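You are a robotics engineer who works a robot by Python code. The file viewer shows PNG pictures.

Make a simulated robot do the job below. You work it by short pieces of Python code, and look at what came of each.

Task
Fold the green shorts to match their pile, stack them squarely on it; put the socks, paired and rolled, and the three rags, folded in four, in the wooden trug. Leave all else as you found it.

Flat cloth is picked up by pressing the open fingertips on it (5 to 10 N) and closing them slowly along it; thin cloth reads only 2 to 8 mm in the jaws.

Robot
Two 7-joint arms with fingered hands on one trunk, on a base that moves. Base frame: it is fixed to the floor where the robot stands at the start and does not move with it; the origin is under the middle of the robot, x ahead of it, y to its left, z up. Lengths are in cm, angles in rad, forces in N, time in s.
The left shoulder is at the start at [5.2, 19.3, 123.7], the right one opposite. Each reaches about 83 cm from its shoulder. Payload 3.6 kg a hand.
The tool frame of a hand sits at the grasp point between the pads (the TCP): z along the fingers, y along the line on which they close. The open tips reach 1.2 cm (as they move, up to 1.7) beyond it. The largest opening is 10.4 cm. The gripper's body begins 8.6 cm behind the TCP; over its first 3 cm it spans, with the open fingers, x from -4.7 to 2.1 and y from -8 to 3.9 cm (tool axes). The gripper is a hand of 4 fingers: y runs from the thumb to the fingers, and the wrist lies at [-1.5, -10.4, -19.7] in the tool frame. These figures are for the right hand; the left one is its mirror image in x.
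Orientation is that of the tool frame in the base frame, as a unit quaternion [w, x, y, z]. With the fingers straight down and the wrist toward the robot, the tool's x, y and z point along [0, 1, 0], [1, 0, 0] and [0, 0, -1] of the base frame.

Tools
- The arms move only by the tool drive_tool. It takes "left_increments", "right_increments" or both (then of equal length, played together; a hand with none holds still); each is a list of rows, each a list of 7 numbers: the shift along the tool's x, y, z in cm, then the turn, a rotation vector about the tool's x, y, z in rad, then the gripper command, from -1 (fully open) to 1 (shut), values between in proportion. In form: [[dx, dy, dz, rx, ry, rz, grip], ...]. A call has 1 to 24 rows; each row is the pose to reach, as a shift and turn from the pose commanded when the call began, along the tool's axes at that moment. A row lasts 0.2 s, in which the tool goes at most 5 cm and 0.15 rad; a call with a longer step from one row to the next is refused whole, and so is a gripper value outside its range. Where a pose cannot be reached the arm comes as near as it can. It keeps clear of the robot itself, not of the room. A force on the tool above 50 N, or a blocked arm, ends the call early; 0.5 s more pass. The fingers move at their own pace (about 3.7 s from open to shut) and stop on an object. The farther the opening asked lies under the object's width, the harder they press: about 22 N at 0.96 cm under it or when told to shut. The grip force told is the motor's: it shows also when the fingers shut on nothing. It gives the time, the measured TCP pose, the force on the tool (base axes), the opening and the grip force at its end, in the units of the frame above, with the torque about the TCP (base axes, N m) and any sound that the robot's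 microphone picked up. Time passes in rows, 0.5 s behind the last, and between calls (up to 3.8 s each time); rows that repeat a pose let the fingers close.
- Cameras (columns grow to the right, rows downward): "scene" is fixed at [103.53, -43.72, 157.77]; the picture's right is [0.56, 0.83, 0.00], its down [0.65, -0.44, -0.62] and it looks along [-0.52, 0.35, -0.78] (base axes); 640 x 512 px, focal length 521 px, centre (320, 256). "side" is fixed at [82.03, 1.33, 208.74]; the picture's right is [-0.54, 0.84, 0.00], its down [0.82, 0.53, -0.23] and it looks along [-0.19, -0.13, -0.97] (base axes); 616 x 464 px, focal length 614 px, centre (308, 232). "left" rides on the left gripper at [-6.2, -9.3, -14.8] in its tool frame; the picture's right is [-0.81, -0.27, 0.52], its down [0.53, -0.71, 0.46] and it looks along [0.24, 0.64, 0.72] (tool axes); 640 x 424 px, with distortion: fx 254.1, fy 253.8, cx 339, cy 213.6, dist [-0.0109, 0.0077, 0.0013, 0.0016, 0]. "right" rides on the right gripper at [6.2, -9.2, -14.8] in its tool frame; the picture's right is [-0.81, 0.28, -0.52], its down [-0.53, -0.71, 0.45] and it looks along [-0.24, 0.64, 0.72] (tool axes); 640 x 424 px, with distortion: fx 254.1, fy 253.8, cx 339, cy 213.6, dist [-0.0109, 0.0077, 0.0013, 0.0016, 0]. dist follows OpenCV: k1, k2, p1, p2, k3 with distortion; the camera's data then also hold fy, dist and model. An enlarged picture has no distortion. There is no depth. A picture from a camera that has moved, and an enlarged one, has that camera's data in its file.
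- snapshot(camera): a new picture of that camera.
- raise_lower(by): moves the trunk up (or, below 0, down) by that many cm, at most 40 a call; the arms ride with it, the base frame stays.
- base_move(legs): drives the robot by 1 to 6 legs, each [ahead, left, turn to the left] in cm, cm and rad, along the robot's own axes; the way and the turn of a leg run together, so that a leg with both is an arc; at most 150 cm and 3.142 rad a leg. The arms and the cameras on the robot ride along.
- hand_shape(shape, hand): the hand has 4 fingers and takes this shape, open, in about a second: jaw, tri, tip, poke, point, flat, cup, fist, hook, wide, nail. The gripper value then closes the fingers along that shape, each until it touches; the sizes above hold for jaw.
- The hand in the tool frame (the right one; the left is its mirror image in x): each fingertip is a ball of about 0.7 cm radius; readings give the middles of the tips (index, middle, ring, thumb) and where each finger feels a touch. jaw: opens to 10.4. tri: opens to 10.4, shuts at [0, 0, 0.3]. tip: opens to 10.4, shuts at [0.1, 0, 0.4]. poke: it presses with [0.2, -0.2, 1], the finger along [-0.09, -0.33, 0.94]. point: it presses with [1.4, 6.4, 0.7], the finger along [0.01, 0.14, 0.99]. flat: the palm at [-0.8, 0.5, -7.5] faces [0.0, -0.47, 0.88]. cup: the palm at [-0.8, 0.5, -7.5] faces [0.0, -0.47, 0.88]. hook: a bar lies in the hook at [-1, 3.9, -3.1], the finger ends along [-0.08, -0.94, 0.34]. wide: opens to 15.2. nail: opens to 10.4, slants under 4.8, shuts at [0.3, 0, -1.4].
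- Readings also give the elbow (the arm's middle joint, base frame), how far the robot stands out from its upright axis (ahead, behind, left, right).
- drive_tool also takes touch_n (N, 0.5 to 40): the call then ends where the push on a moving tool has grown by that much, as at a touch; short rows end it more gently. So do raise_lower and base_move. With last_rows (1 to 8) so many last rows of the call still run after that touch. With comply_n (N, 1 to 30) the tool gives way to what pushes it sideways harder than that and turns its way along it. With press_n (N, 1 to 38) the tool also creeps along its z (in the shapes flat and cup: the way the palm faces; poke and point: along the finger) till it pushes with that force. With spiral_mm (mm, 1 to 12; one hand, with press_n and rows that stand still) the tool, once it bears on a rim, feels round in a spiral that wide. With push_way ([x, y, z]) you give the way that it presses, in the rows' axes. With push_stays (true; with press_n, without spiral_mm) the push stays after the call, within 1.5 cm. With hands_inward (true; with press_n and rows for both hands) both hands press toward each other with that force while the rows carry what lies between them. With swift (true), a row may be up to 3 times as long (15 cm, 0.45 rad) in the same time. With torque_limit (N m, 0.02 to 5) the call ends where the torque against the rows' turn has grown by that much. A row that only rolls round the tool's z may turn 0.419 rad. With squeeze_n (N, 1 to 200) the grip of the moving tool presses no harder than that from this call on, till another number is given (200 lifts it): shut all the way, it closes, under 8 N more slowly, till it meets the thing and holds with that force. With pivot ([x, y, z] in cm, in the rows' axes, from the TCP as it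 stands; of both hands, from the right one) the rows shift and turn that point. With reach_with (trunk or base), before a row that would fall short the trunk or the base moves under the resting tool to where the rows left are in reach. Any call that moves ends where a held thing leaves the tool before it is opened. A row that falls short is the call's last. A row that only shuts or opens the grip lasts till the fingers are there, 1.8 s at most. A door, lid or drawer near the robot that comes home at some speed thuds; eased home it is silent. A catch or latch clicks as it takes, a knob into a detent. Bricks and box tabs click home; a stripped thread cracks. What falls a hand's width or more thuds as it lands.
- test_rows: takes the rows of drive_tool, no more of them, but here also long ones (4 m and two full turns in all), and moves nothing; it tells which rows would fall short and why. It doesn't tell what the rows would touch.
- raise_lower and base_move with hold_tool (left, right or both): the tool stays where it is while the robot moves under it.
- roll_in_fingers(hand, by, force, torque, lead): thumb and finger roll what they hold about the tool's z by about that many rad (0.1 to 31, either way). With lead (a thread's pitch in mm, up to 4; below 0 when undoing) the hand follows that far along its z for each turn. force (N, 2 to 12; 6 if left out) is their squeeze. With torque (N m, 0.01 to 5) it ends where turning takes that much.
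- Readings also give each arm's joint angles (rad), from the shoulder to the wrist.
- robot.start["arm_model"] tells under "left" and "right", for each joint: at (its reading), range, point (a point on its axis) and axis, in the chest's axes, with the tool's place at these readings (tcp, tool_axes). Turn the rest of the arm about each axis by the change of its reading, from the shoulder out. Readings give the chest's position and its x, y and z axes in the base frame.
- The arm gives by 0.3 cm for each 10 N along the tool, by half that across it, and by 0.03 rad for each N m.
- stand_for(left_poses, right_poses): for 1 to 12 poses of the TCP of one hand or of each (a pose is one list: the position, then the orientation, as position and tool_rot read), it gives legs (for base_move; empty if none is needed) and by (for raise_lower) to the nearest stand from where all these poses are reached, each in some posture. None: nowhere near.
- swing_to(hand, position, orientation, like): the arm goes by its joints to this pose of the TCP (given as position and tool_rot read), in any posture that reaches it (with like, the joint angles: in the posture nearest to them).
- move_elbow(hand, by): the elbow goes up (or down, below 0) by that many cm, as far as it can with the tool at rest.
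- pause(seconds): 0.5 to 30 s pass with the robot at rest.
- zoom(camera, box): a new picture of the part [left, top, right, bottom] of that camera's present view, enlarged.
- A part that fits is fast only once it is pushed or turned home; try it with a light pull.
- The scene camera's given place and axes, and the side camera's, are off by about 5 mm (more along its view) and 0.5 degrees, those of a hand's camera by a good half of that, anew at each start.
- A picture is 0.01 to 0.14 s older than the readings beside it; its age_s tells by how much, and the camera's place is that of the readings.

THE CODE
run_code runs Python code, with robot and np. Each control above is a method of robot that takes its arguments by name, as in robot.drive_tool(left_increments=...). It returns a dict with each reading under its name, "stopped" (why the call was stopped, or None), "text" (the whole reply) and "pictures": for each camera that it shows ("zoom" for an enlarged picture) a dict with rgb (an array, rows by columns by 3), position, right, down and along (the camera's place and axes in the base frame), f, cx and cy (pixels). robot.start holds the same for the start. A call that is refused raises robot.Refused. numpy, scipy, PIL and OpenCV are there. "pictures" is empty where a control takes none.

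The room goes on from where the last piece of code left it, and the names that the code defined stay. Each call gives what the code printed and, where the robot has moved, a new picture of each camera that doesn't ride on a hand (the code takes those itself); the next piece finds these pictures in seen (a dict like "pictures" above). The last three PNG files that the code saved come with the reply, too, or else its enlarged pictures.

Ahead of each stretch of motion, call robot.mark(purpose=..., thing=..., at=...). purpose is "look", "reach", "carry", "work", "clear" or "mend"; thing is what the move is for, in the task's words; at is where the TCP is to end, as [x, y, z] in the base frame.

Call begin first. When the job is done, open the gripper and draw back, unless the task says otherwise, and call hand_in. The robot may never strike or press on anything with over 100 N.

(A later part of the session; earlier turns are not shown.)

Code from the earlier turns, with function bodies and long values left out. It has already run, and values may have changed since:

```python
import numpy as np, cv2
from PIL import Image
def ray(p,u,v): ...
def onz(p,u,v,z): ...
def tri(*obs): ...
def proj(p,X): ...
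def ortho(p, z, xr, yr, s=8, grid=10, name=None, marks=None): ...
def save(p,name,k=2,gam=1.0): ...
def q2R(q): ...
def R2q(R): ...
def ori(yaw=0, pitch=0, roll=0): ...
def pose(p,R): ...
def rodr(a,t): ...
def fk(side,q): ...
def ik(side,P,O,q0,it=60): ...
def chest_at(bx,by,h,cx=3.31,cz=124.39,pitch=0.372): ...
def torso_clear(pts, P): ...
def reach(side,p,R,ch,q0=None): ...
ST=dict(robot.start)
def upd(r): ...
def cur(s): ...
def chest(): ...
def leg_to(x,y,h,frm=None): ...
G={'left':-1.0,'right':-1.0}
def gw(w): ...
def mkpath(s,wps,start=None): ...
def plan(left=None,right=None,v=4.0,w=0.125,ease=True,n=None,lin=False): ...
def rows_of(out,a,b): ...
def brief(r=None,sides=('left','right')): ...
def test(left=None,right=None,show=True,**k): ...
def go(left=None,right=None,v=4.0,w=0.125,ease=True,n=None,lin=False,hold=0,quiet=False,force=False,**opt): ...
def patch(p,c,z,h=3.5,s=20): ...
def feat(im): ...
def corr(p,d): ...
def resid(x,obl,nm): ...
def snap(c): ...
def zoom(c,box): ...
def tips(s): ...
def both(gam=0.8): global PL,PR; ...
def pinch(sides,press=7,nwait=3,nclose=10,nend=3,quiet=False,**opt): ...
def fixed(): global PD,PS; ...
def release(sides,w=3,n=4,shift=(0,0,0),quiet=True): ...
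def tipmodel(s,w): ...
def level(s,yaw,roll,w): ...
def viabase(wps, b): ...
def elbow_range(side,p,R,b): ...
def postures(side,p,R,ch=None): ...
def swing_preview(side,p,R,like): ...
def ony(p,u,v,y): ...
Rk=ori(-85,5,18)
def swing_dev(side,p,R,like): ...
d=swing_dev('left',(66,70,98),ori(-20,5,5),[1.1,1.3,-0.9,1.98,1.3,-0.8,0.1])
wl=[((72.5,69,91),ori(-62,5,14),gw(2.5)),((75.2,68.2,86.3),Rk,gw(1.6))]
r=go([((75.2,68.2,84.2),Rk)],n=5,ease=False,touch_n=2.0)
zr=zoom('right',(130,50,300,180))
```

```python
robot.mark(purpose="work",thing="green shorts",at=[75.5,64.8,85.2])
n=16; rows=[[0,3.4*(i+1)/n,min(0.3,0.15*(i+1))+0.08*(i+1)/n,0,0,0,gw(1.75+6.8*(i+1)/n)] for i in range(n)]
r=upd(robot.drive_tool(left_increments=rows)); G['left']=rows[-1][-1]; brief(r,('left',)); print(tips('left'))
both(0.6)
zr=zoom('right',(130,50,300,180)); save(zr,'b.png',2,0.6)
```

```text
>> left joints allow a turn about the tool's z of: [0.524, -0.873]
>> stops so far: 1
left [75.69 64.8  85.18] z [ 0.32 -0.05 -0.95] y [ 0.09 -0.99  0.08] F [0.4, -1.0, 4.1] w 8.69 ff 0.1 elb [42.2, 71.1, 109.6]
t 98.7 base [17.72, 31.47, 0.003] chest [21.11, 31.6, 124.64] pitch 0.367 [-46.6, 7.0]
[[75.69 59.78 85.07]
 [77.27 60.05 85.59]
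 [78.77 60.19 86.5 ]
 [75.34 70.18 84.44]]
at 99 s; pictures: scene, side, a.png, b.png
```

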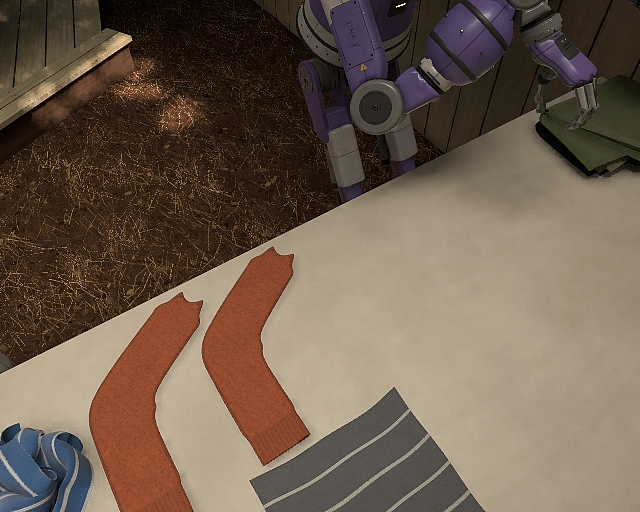

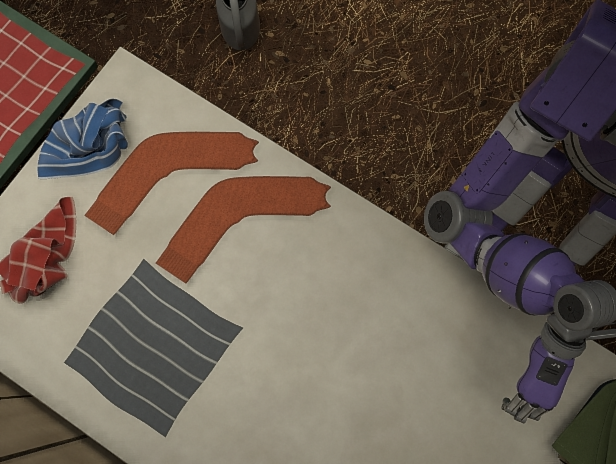

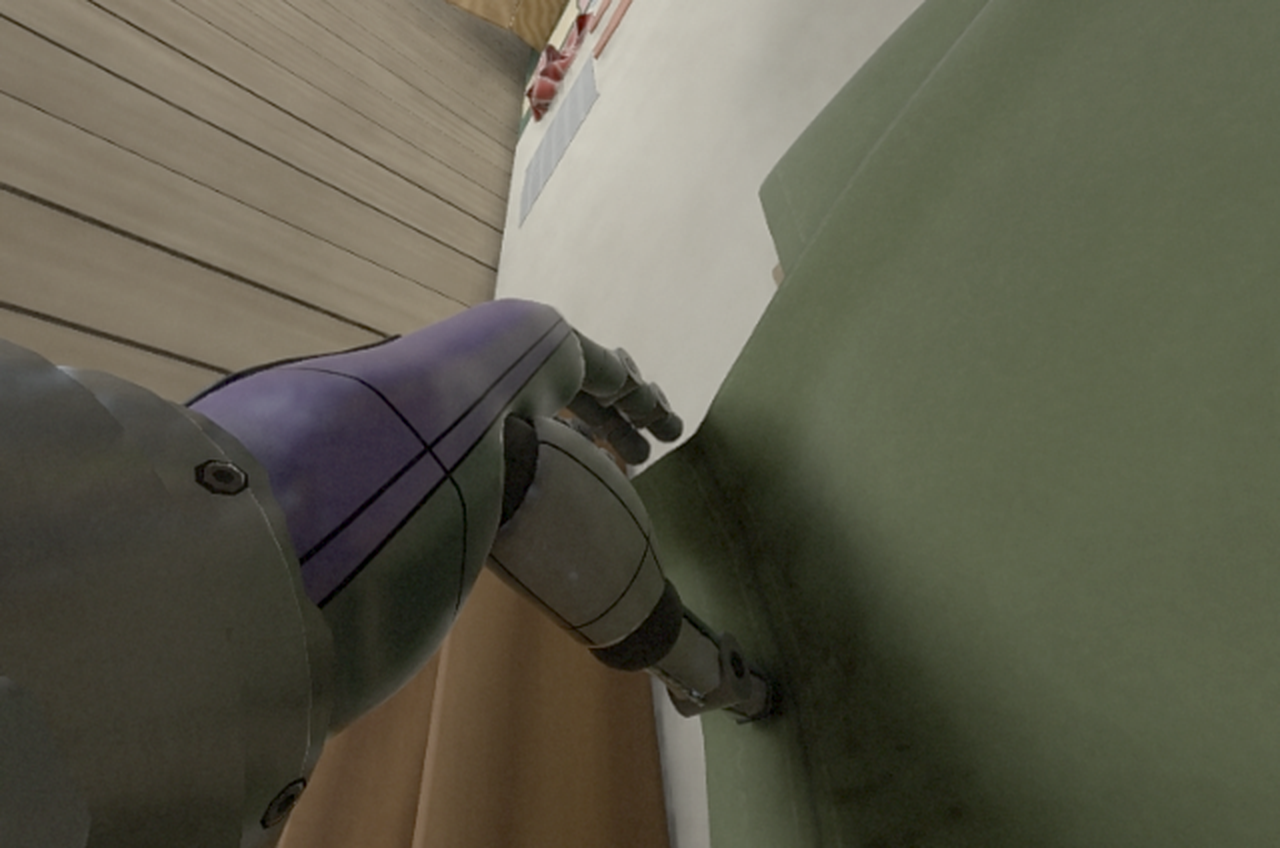

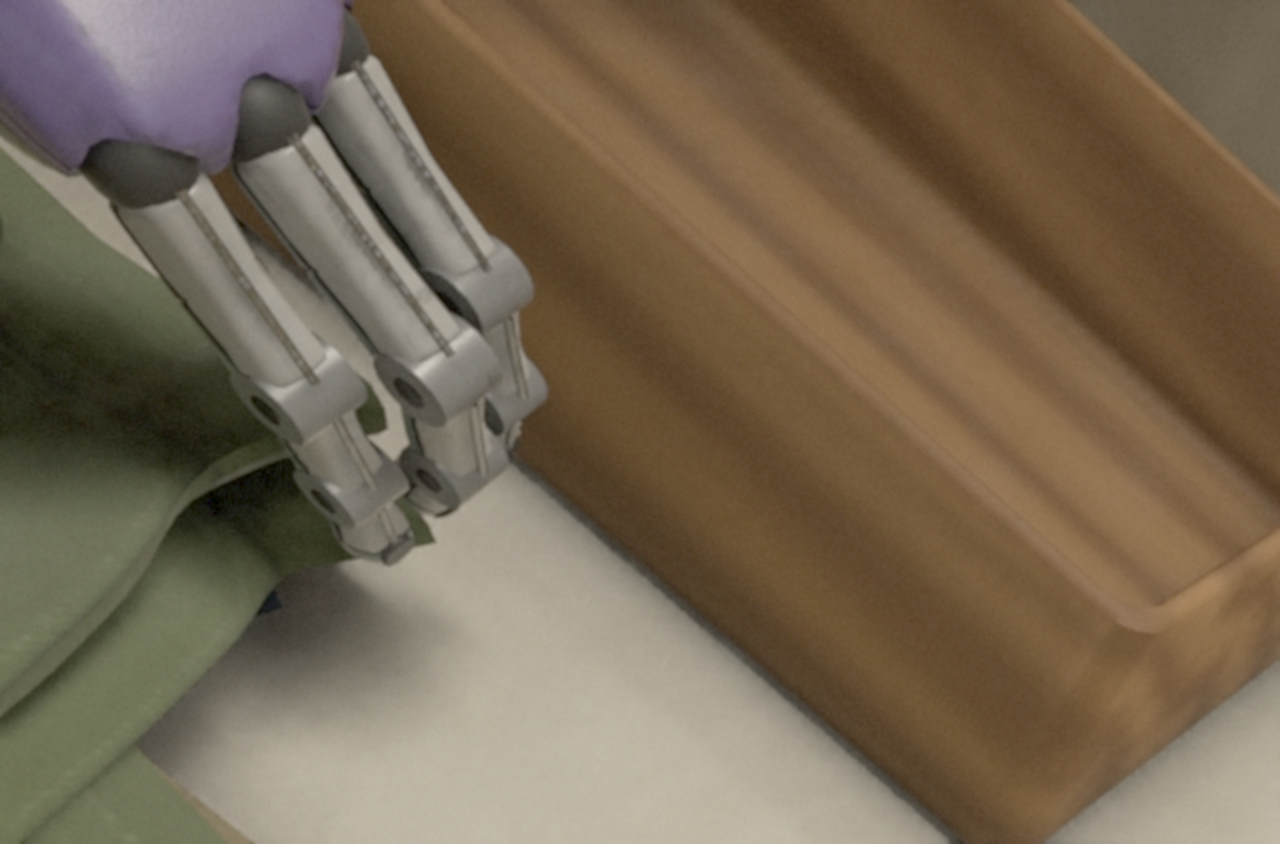

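```python
robot.mark(purpose="clear",thing="green shorts",at=[64,52,97])
r=go([((75,64.5,89),ori(-82,4,16),gw(7)),((64,52,96),ori(-50,0,4),gw(5))],v=3.5)
both(0.6)
a=ortho(PR,84.3,(42,90),(42,88),s=16,grid=5); save(a,'a.png',1,0.6)
ZD=zoom('side',(70,110,350,320)); ortho(ZD,80.5,(42,86),(-64,-8),s=22,grid=5,name='c.png');
```

```text
>> left joints allow a turn about the tool's z of: [3.142, -1.571]
>> stops so far: 1
left [63.92 52.14 95.96] z [ 0.05  0.04 -1.  ] y [ 0.64 -0.77 -0.  ] F [0.1, 0.3, 0.6] w 4.64 ff 0.0 elb [34.8, 78.3, 114.5]
t 100.7 base [17.72, 31.47, 0.003] chest [21.12, 31.63, 124.65] pitch 0.366 [-46.6, 7.0]
at 101 s; pictures: scene, side, b.png, a.png, c.png
```

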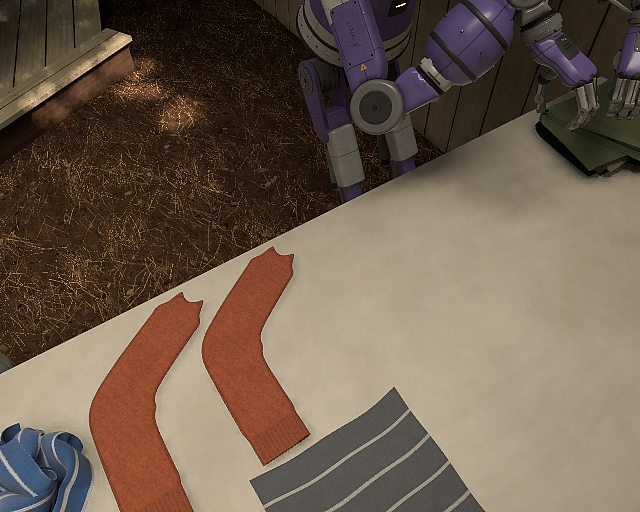

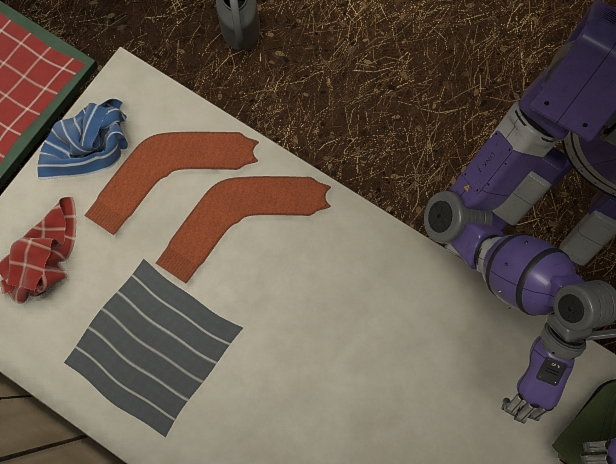

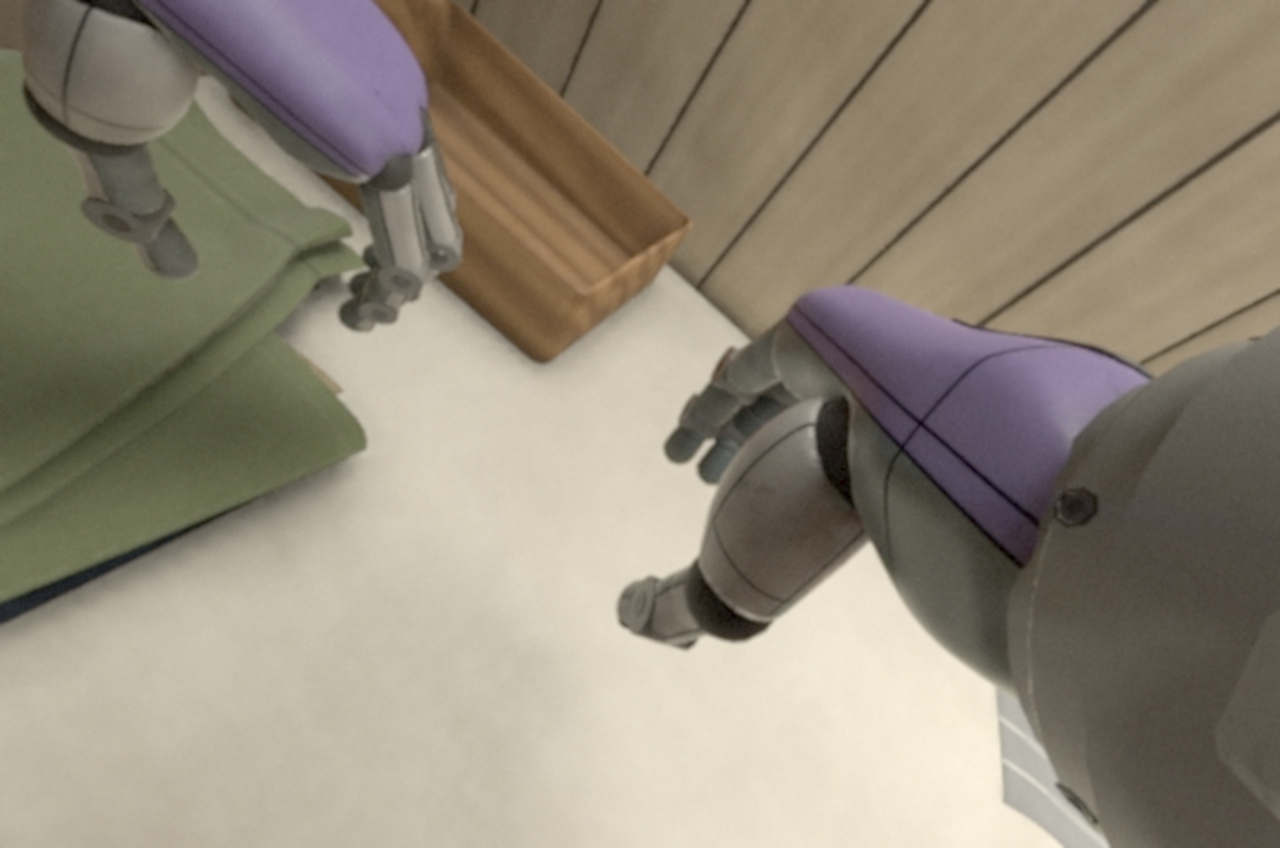

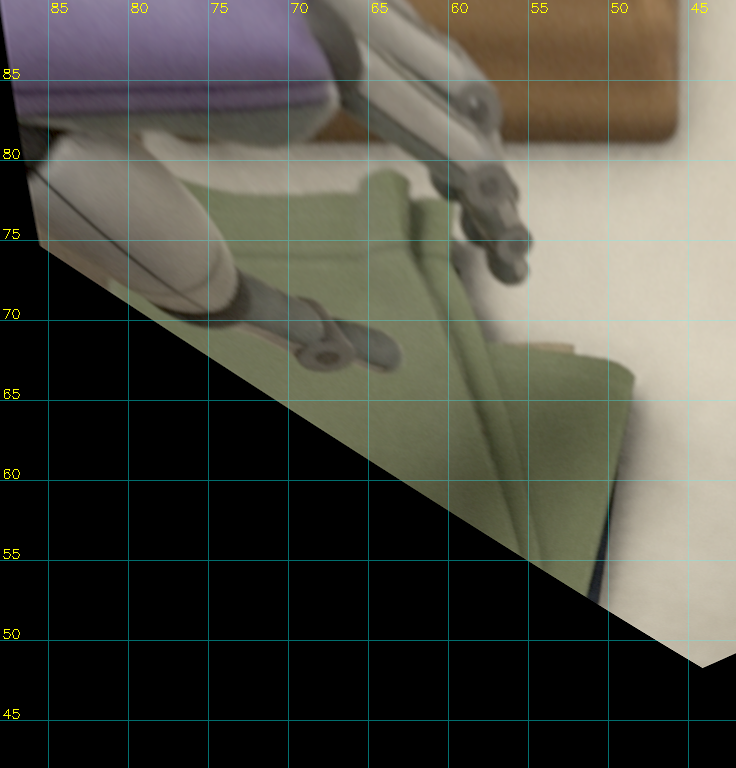

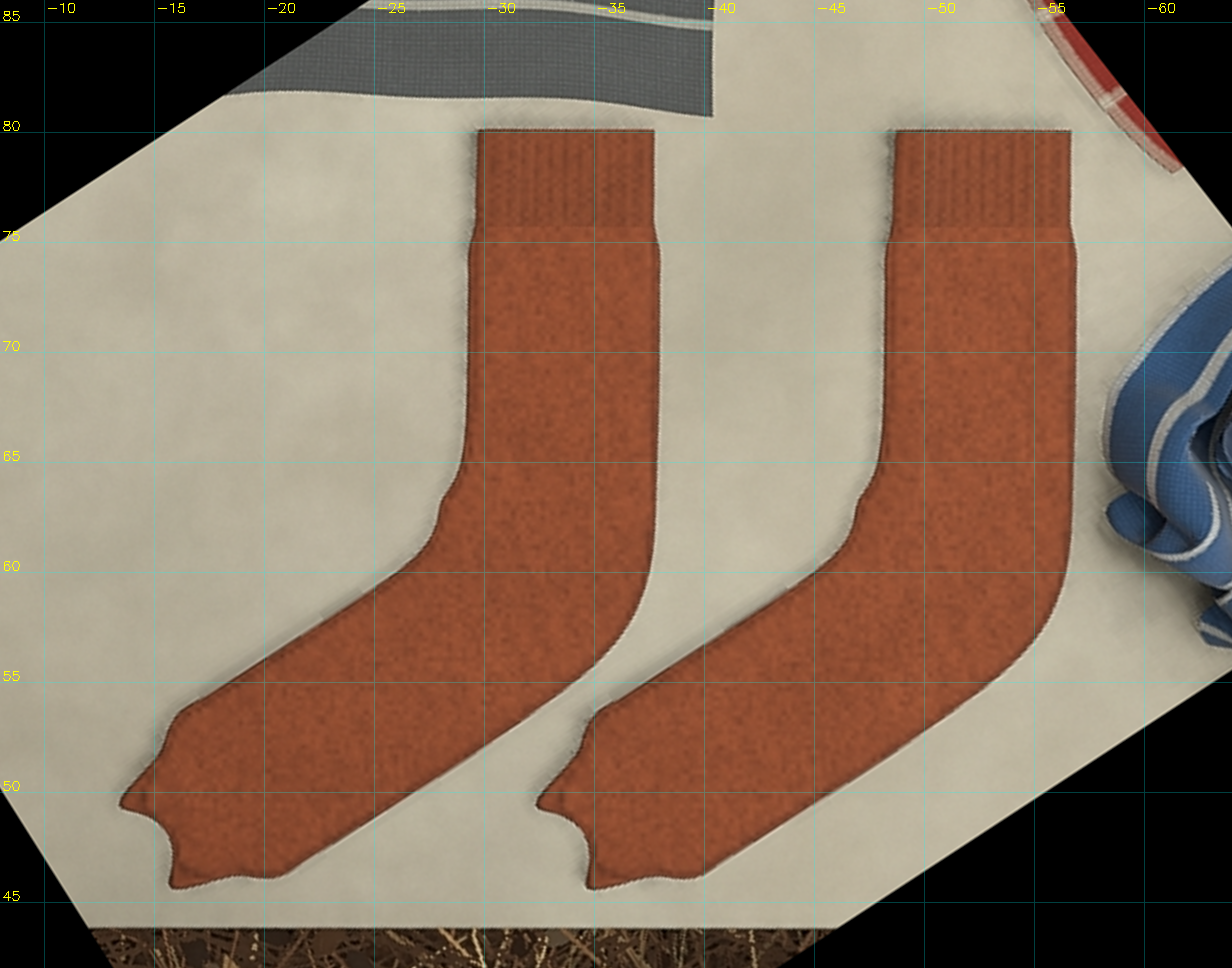

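```python
d1=np.array([0.557,-0.830,0]); YAW1=-56.1
RtL,htL=level('left',YAW1,0,4.5); RtR,htR=level('right',0,0,4.5)
for B in ((18,-42,0),(20,-40,0.1),(18,-36,0)):
    print(B)
    wl=[((52,-36,90),RtL),((49.8,-38.3,81.5),RtL),((50,-29,89),RtL),((49.8,-19.3,82),RtL),((49,-18,84),ori(YAW1,30)),((53,-24,86),ori(YAW1,-60)),((58,-30,85),ori(YAW1,35)),((61,-33,86),ori(-30,-60)),((70,-33,85),ori(0,35)),((78,-33,86),ori(0,-55))]
    wr=[((72,-54,90),RtR),((76.3,-52.2,81.5),RtR),((76.3,-43,89),RtR),((76.3,-33.2,82),RtR)]+[((70,-62,98),RtR)]*6
    for k in (4,6,8,10):
        if not test(viabase(wl[:k],B),viabase(wr[:k],B),show=False): print('  at',k); break
```

```text
(18, -42, 0)
N 107 | left hand would fall short: row 24 (row 24: the arm is stretched; short by 1.5 cm and 0.297 rad; the last pose is in reach with the trunk moved by -30.0 cm; with reach_with the robot looks for a place from which the rows are in reach)
  at 10
(20, -40, 0.1)
N 108 | left hand would fall short: row 24 (row 24: the arm is stretched; short by 1.6 cm and 0.314 rad; no clear posture reaches the last pose from here; it does with the base 10.0 cm ahead and 0.0 to the left and the trunk moved by -15.0; with reach_with the robot looks for a place from which the rows are in reach)
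  at 10
(18, -36, 0)
N 108 | left hand would fall short: row 24 (row 24: the arm is stretched; short by 1.9 cm and 0.332 rad; no clear posture reaches the last pose from here; it does with the base 10.0 cm ahead and 0.0 to the left and the trunk moved by -15.0; with reach_with the robot looks for a place from which the rows are in reach)
  at 10
at 101 s; pictures: scene, side
```

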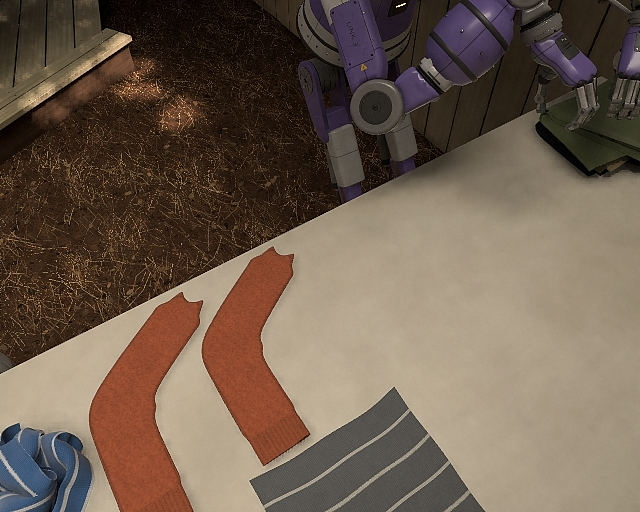

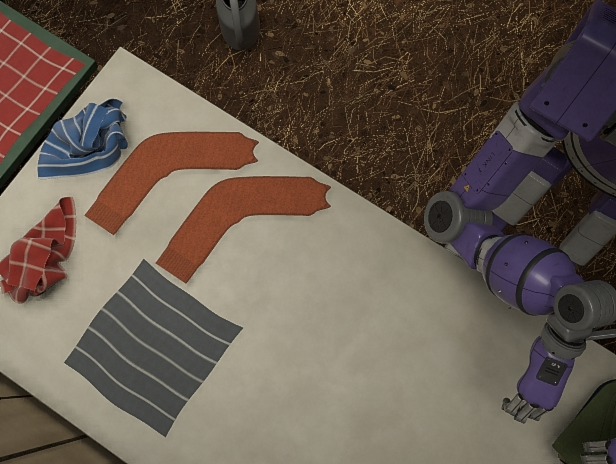

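```python
robot.mark(purpose="reach",thing="socks",at=[49.8,-38.3,84])
r=upd(robot.base_move(legs=[leg_to(19,-41,0.0)])); brief(r)
wl=[((56,-29,91),ori(-54,1),gw(4.5)),((49.8,-38.3,84),RtL,gw(4.5))]
wr=[((73,-49,94),ori(3,3),gw(4.5)),((76.3,-52.2,84),RtR,gw(4.5))]
r=go(wl,wr); print(tips('left'),tips('right'))
both()
a=ortho(PL,80.5,(42,62),(-50,-28),s=28,grid=5,marks=tips('left')); b=ortho(PR,80.5,(65,85),(-62,-42),s=28,grid=5,marks=tips('right'))
Image.fromarray((255*(np.hstack([a,b])/255.)**0.7).astype('u1')).save('c.png')
```

```text
>> stops so far: 1
left [ 64.86 -19.97  95.91] z [ 0.05  0.04 -1.  ] y [ 0.63 -0.78  0.  ] F [0.4, 0.9, 0.4] w 4.95 ff 0.1 elb [36.1, 6.6, 114.5]
right [ 64.28 -37.95 101.03] z [ 0.1   0.02 -0.99] y [0.98 0.19 0.11] F [0.0, 0.0, 0.1] w 4.91 ff 0.0 elb [44.3, -62.4, 100.8]
t 107.3 base [18.31, -39.75, -0.019] chest [21.78, -39.89, 124.65] pitch 0.366 [-46.6, 7.0]
>> left joints allow a turn about the tool's z of: [4.538, -1.745]
>> right joints allow a turn about the tool's z of: [1.745, -1.745]
>> stops so far: 1
left [ 49.78 -38.34  84.06] z [ 0.01 -0.02 -1.  ] y [ 0.56 -0.83  0.02] F [0.0, -0.1, 1.2] w 4.54 ff 0.0 elb [35.1, -1.3, 102.0]
right [ 76.26 -52.27  84.03] z [ 0.03  0.   -1.  ] y [ 1.   -0.    0.03] F [0.1, 0.1, 0.1] w 4.59 ff 0.1 elb [41.0, -69.3, 100.0]
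t 109.6 base [18.31, -39.76, -0.019] chest [21.78, -39.96, 124.64] pitch 0.367 [-46.6, 7.0]
[[ 50.92 -41.16  83.77]
 [ 52.42 -40.27  83.73]
 [ 53.67 -39.31  84.14]
 [ 48.07 -35.85  83.72]] [[ 79.29 -51.63  83.77]
 [ 79.26 -53.39  83.72]
 [ 79.19 -55.05  84.12]
 [ 73.19 -52.25  83.57]]
at 110 s; pictures: scene, side, a.png, b.png, c.png
```

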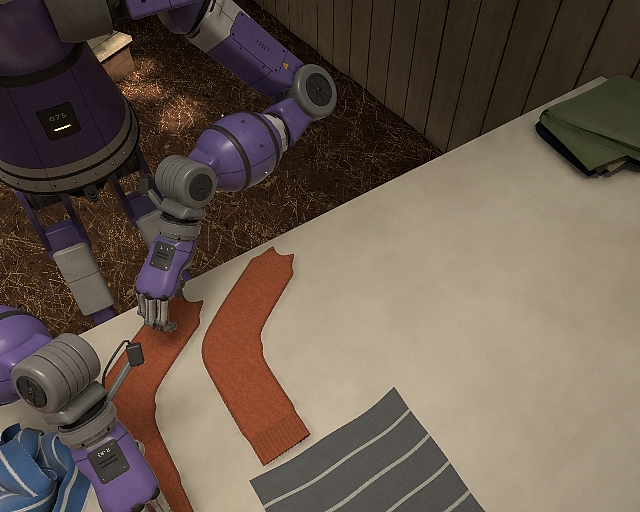

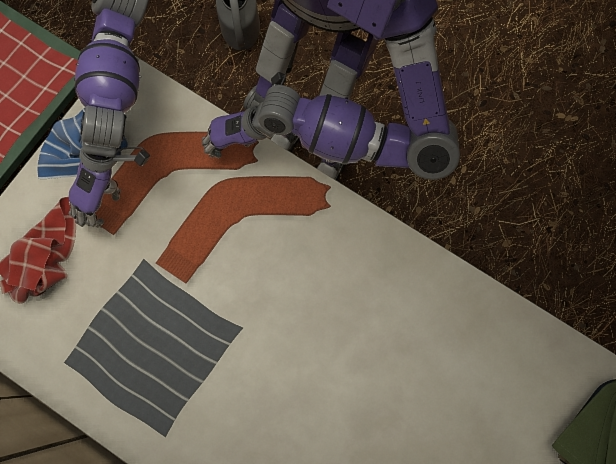

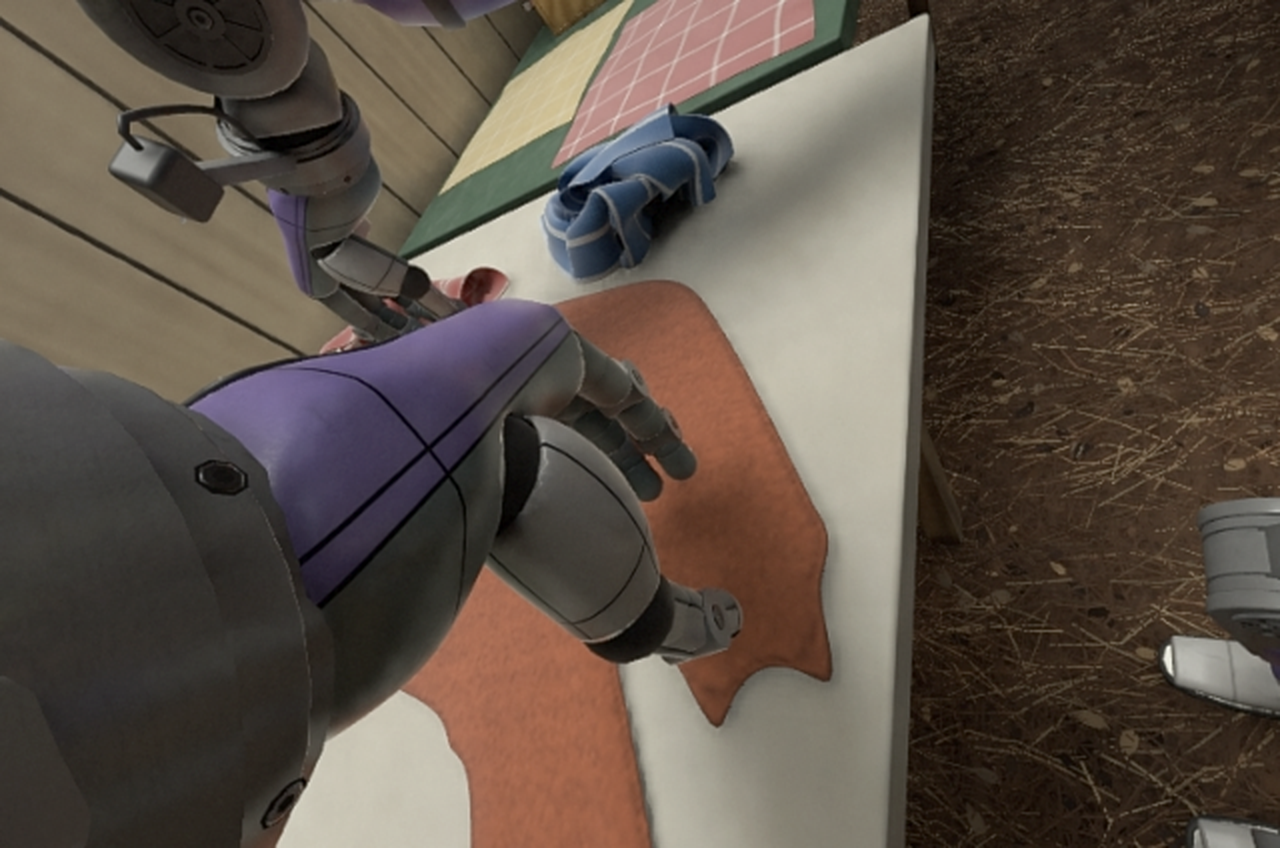

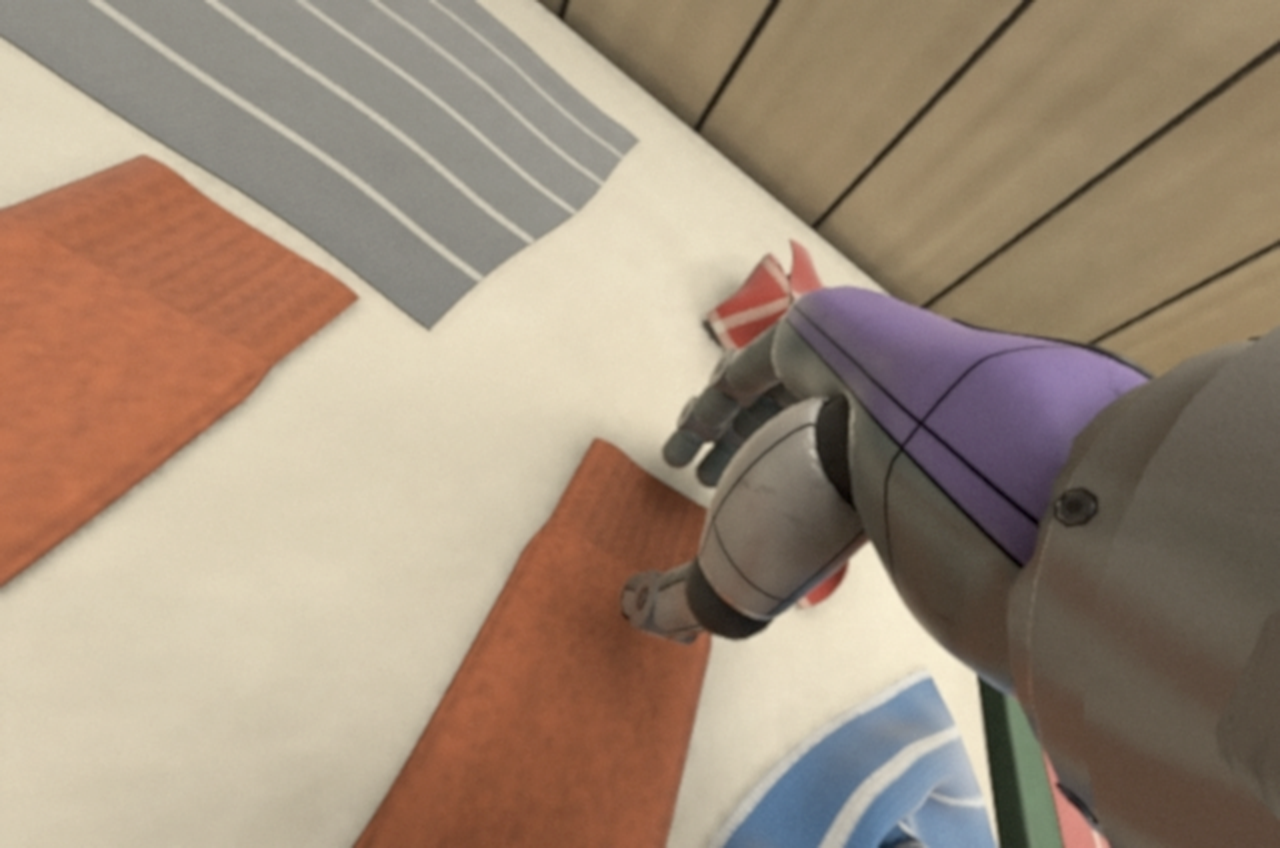

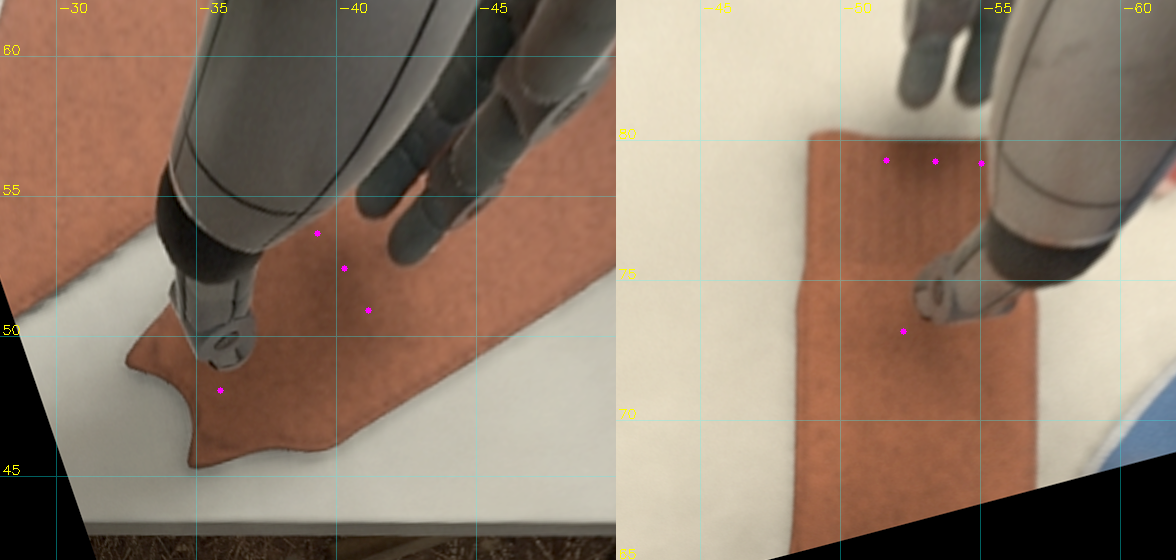

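```python
zl=zoom('left',(190,0,450,140)); save(zl,'a.png',2,0.8)
ortho(PL,80,(40,125),(-150,-60),s=10,grid=10,name='b.png');
```

```text
at 110 s; pictures: a.png, b.png
```

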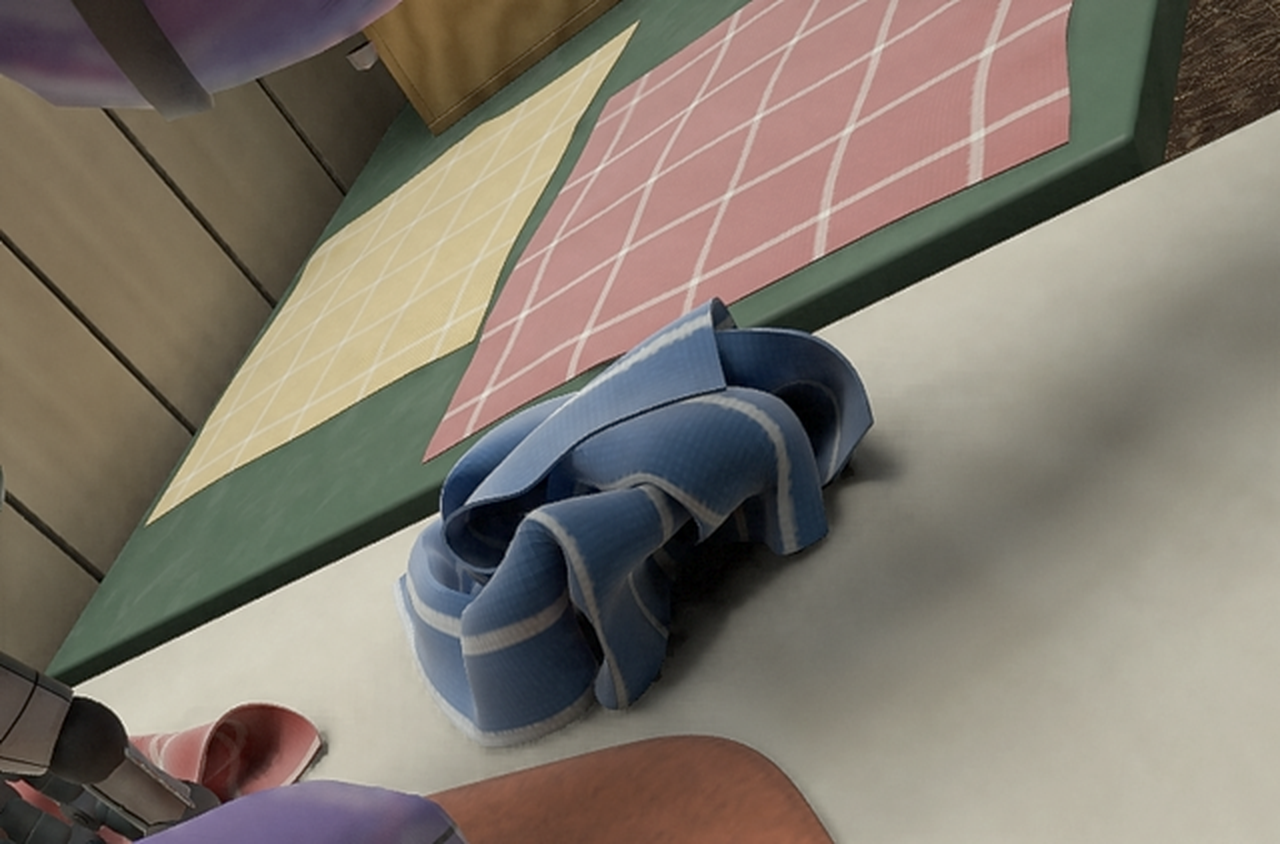

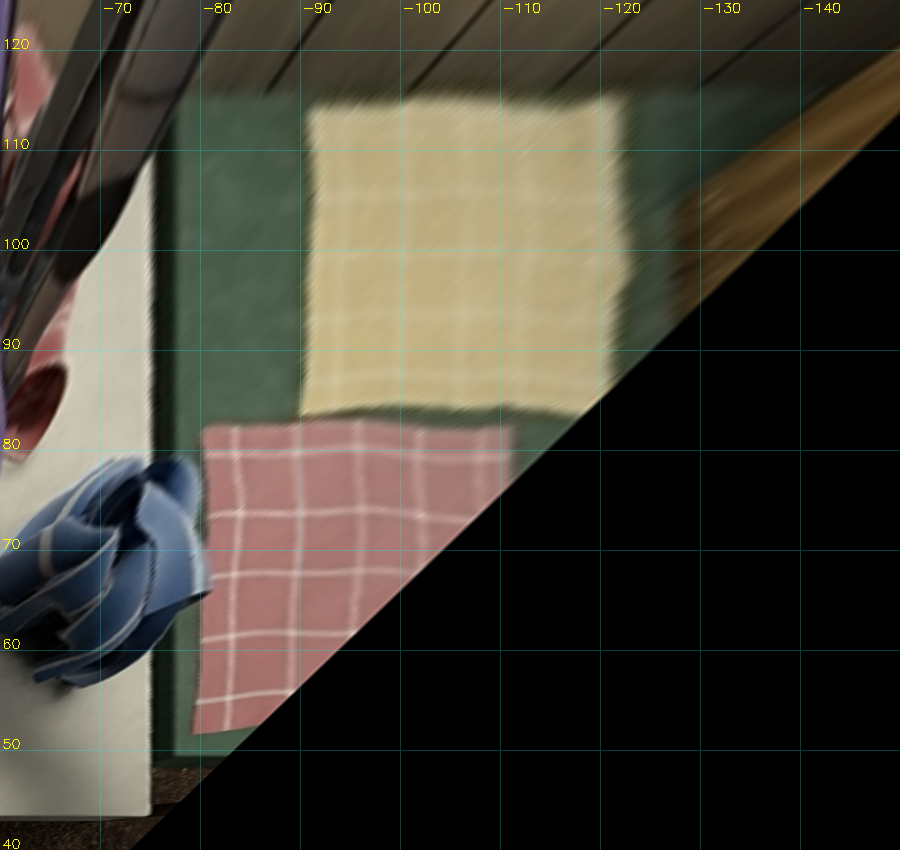

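```python
robot.mark(purpose="reach",thing="socks",at=[49.8,-38.3,81.4])
r=go([((49.9,-38.2,81.7),RtL)],[((76.3,-52.2,81.7),RtR)],n=3,quiet=True)
r=pinch(('left','right'),press=7,nwait=2,nclose=9,nend=3)
print(tips('left'),tips('right'))
both(0.7)
ZD=zoom('side',(70,110,350,320)); ortho(ZD,80.5,(42,86),(-64,-8),s=18,grid=5,name='c.png');
```

```text
>> left_mean force: [0.41, 0.0, 6.41]
>> right_mean force: [0.4, 0.09, 6.33]
>> left joints allow a turn about the tool's z of: [4.538, -1.745]
>> right joints allow a turn about the tool's z of: [1.571, -1.571]
>> stops so far: 1
left [ 49.84 -38.35  81.19] z [ 0.02 -0.04 -1.  ] y [ 0.56 -0.83  0.04] F [-1.0, -0.8, 8.2] w 0.38 ff 21.6 elb [34.1, -1.3, 101.5]
right [ 76.42 -52.21  81.18] z [ 0.04 -0.   -1.  ] y [1.   0.   0.04] F [0.2, -0.4, 7.4] w 0.86 ff 21.9 elb [40.7, -68.8, 99.6]
t 116.4 base [18.31, -39.76, -0.019] chest [21.68, -39.96, 124.64] pitch 0.366 [-46.6, 7.0]
[[ 50.04 -39.34  80.79]
 [ 51.15 -38.33  81.03]
 [ 52.3  -37.15  81.22]
 [ 49.79 -38.12  81.22]] [[ 77.37 -51.65  80.87]
 [ 77.46 -53.29  80.92]
 [ 77.1  -55.01  81.25]
 [ 75.98 -52.11  81.19]]
at 116 s; pictures: scene, side, a.png, b.png, c.png
```

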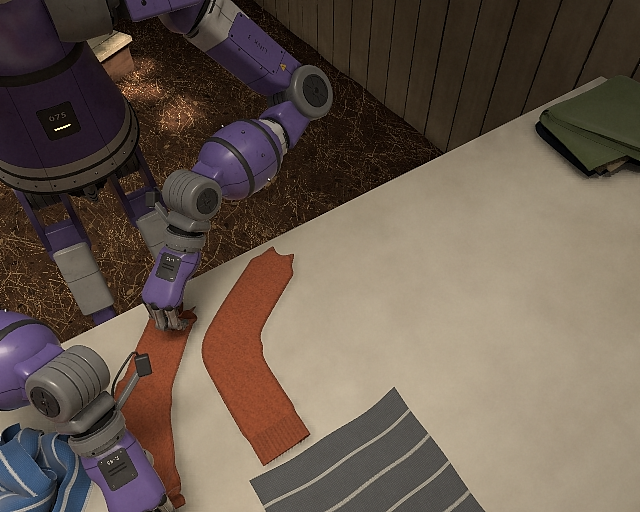

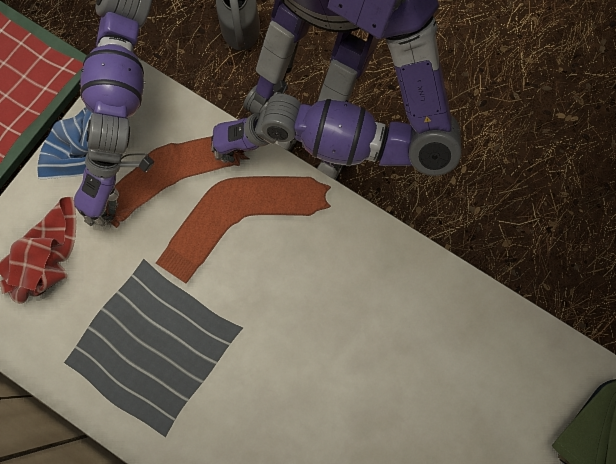

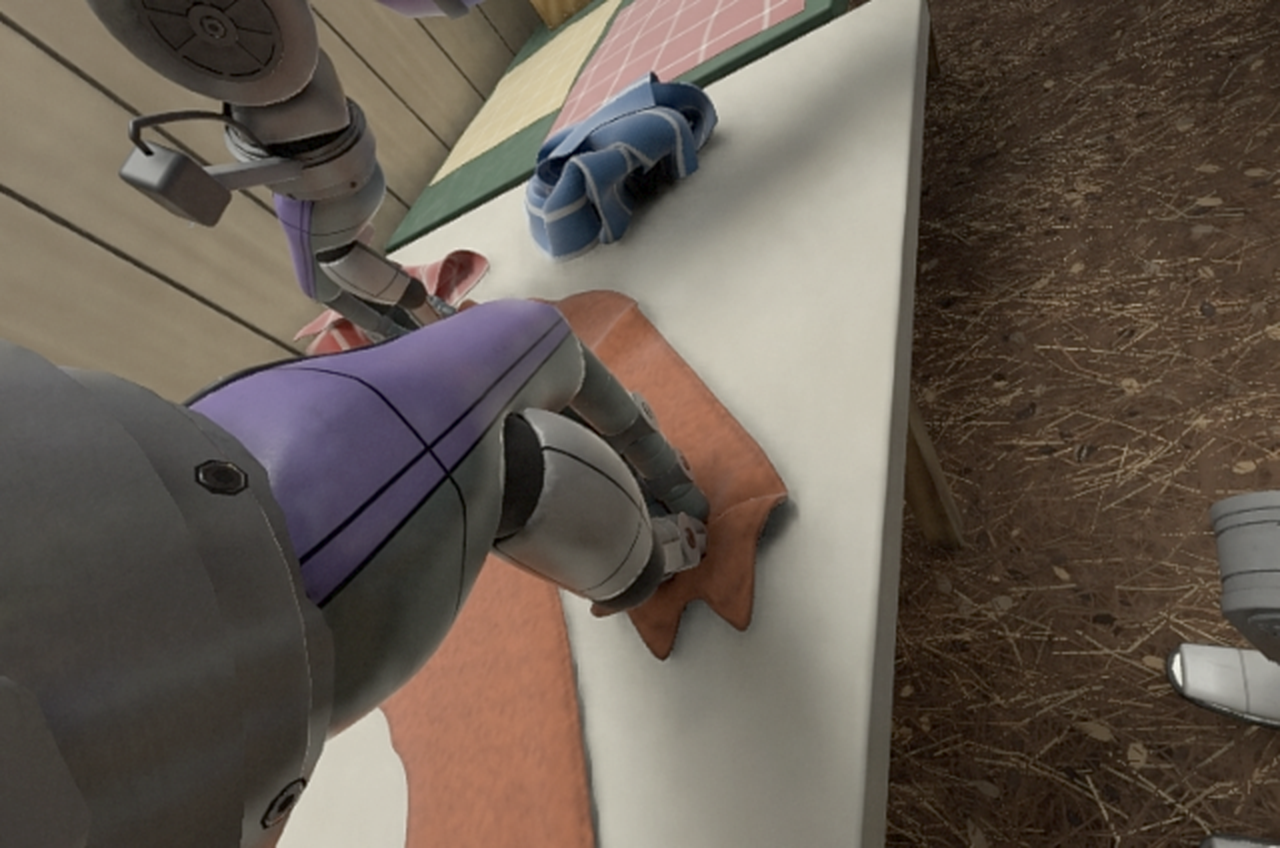

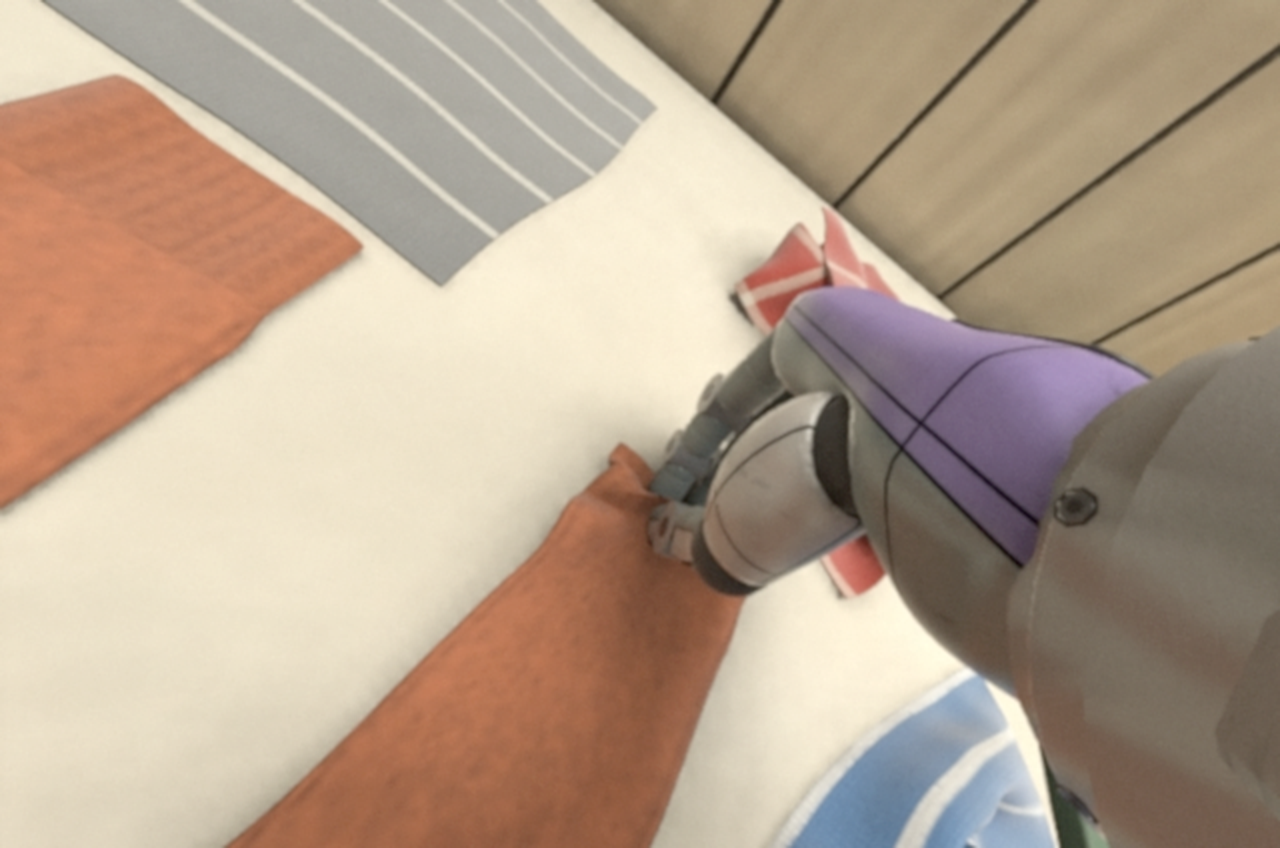

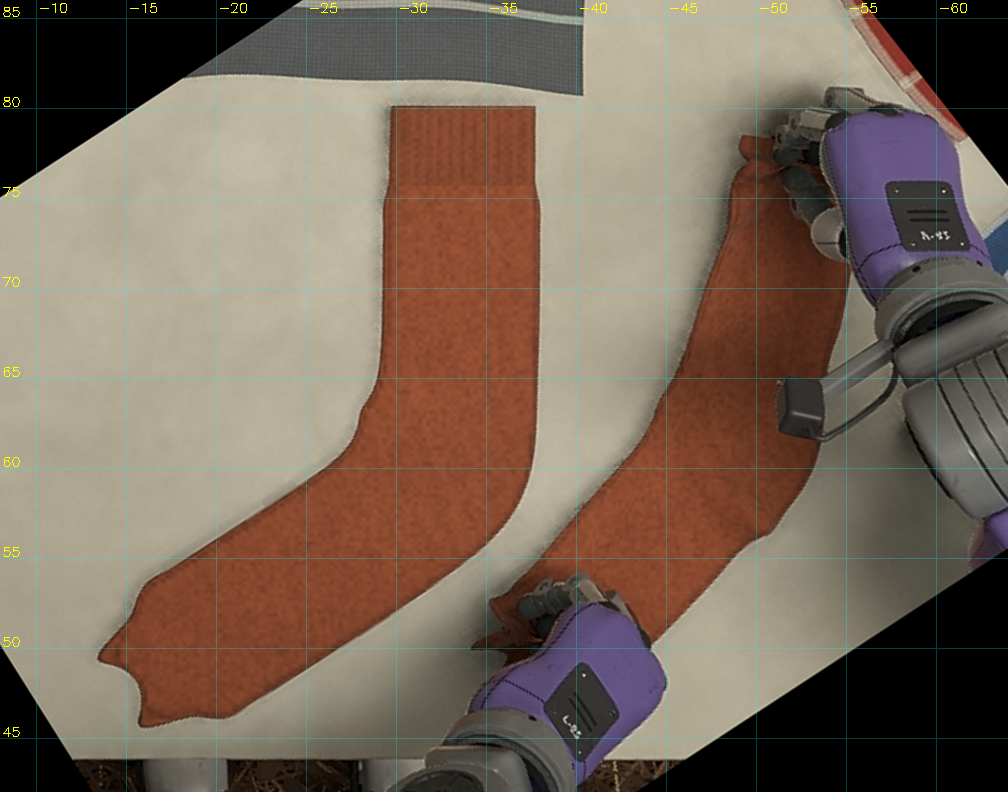

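```python
robot.mark(purpose="carry",thing="socks",at=[51,-21.5,84])
wl=[((50.8,-38,85),RtL),((51.2,-32,89),RtL),((51.1,-22.3,87.5),RtL)]
wr=[((74.8,-50.5,85),RtR),((74.3,-44,89),RtR),((74.2,-34.3,87.5),RtR)]
r=go(wl,wr,v=2.5)
both(0.7)
ZS2=zoom('scene',(150,220,370,490)); save(ZS2,'c.png',2,0.7)
```

```text
>> left joints allow a turn about the tool's z of: [2.269, -0.698]
>> right joints allow a turn about the tool's z of: [1.047, -1.92]
>> stops so far: 1
left [ 51.23 -22.13  87.29] z [ 0.01 -0.01 -1.  ] y [ 0.56 -0.83  0.02] F [0.0, 0.1, 0.6] w 0.38 ff 22.0 elb [29.3, 9.1, 116.1]
right [ 74.18 -34.3   87.23] z [ 0.02  0.   -1.  ] y [1.   0.   0.02] F [0.0, 0.1, 0.2] w 0.47 ff 22.0 elb [44.5, -57.0, 100.9]
t 118.9 base [18.31, -39.76, -0.019] chest [21.79, -39.95, 124.65] pitch 0.366 [-46.6, 7.0]
at 119 s; pictures: scene, side, a.png, b.png, c.png
```

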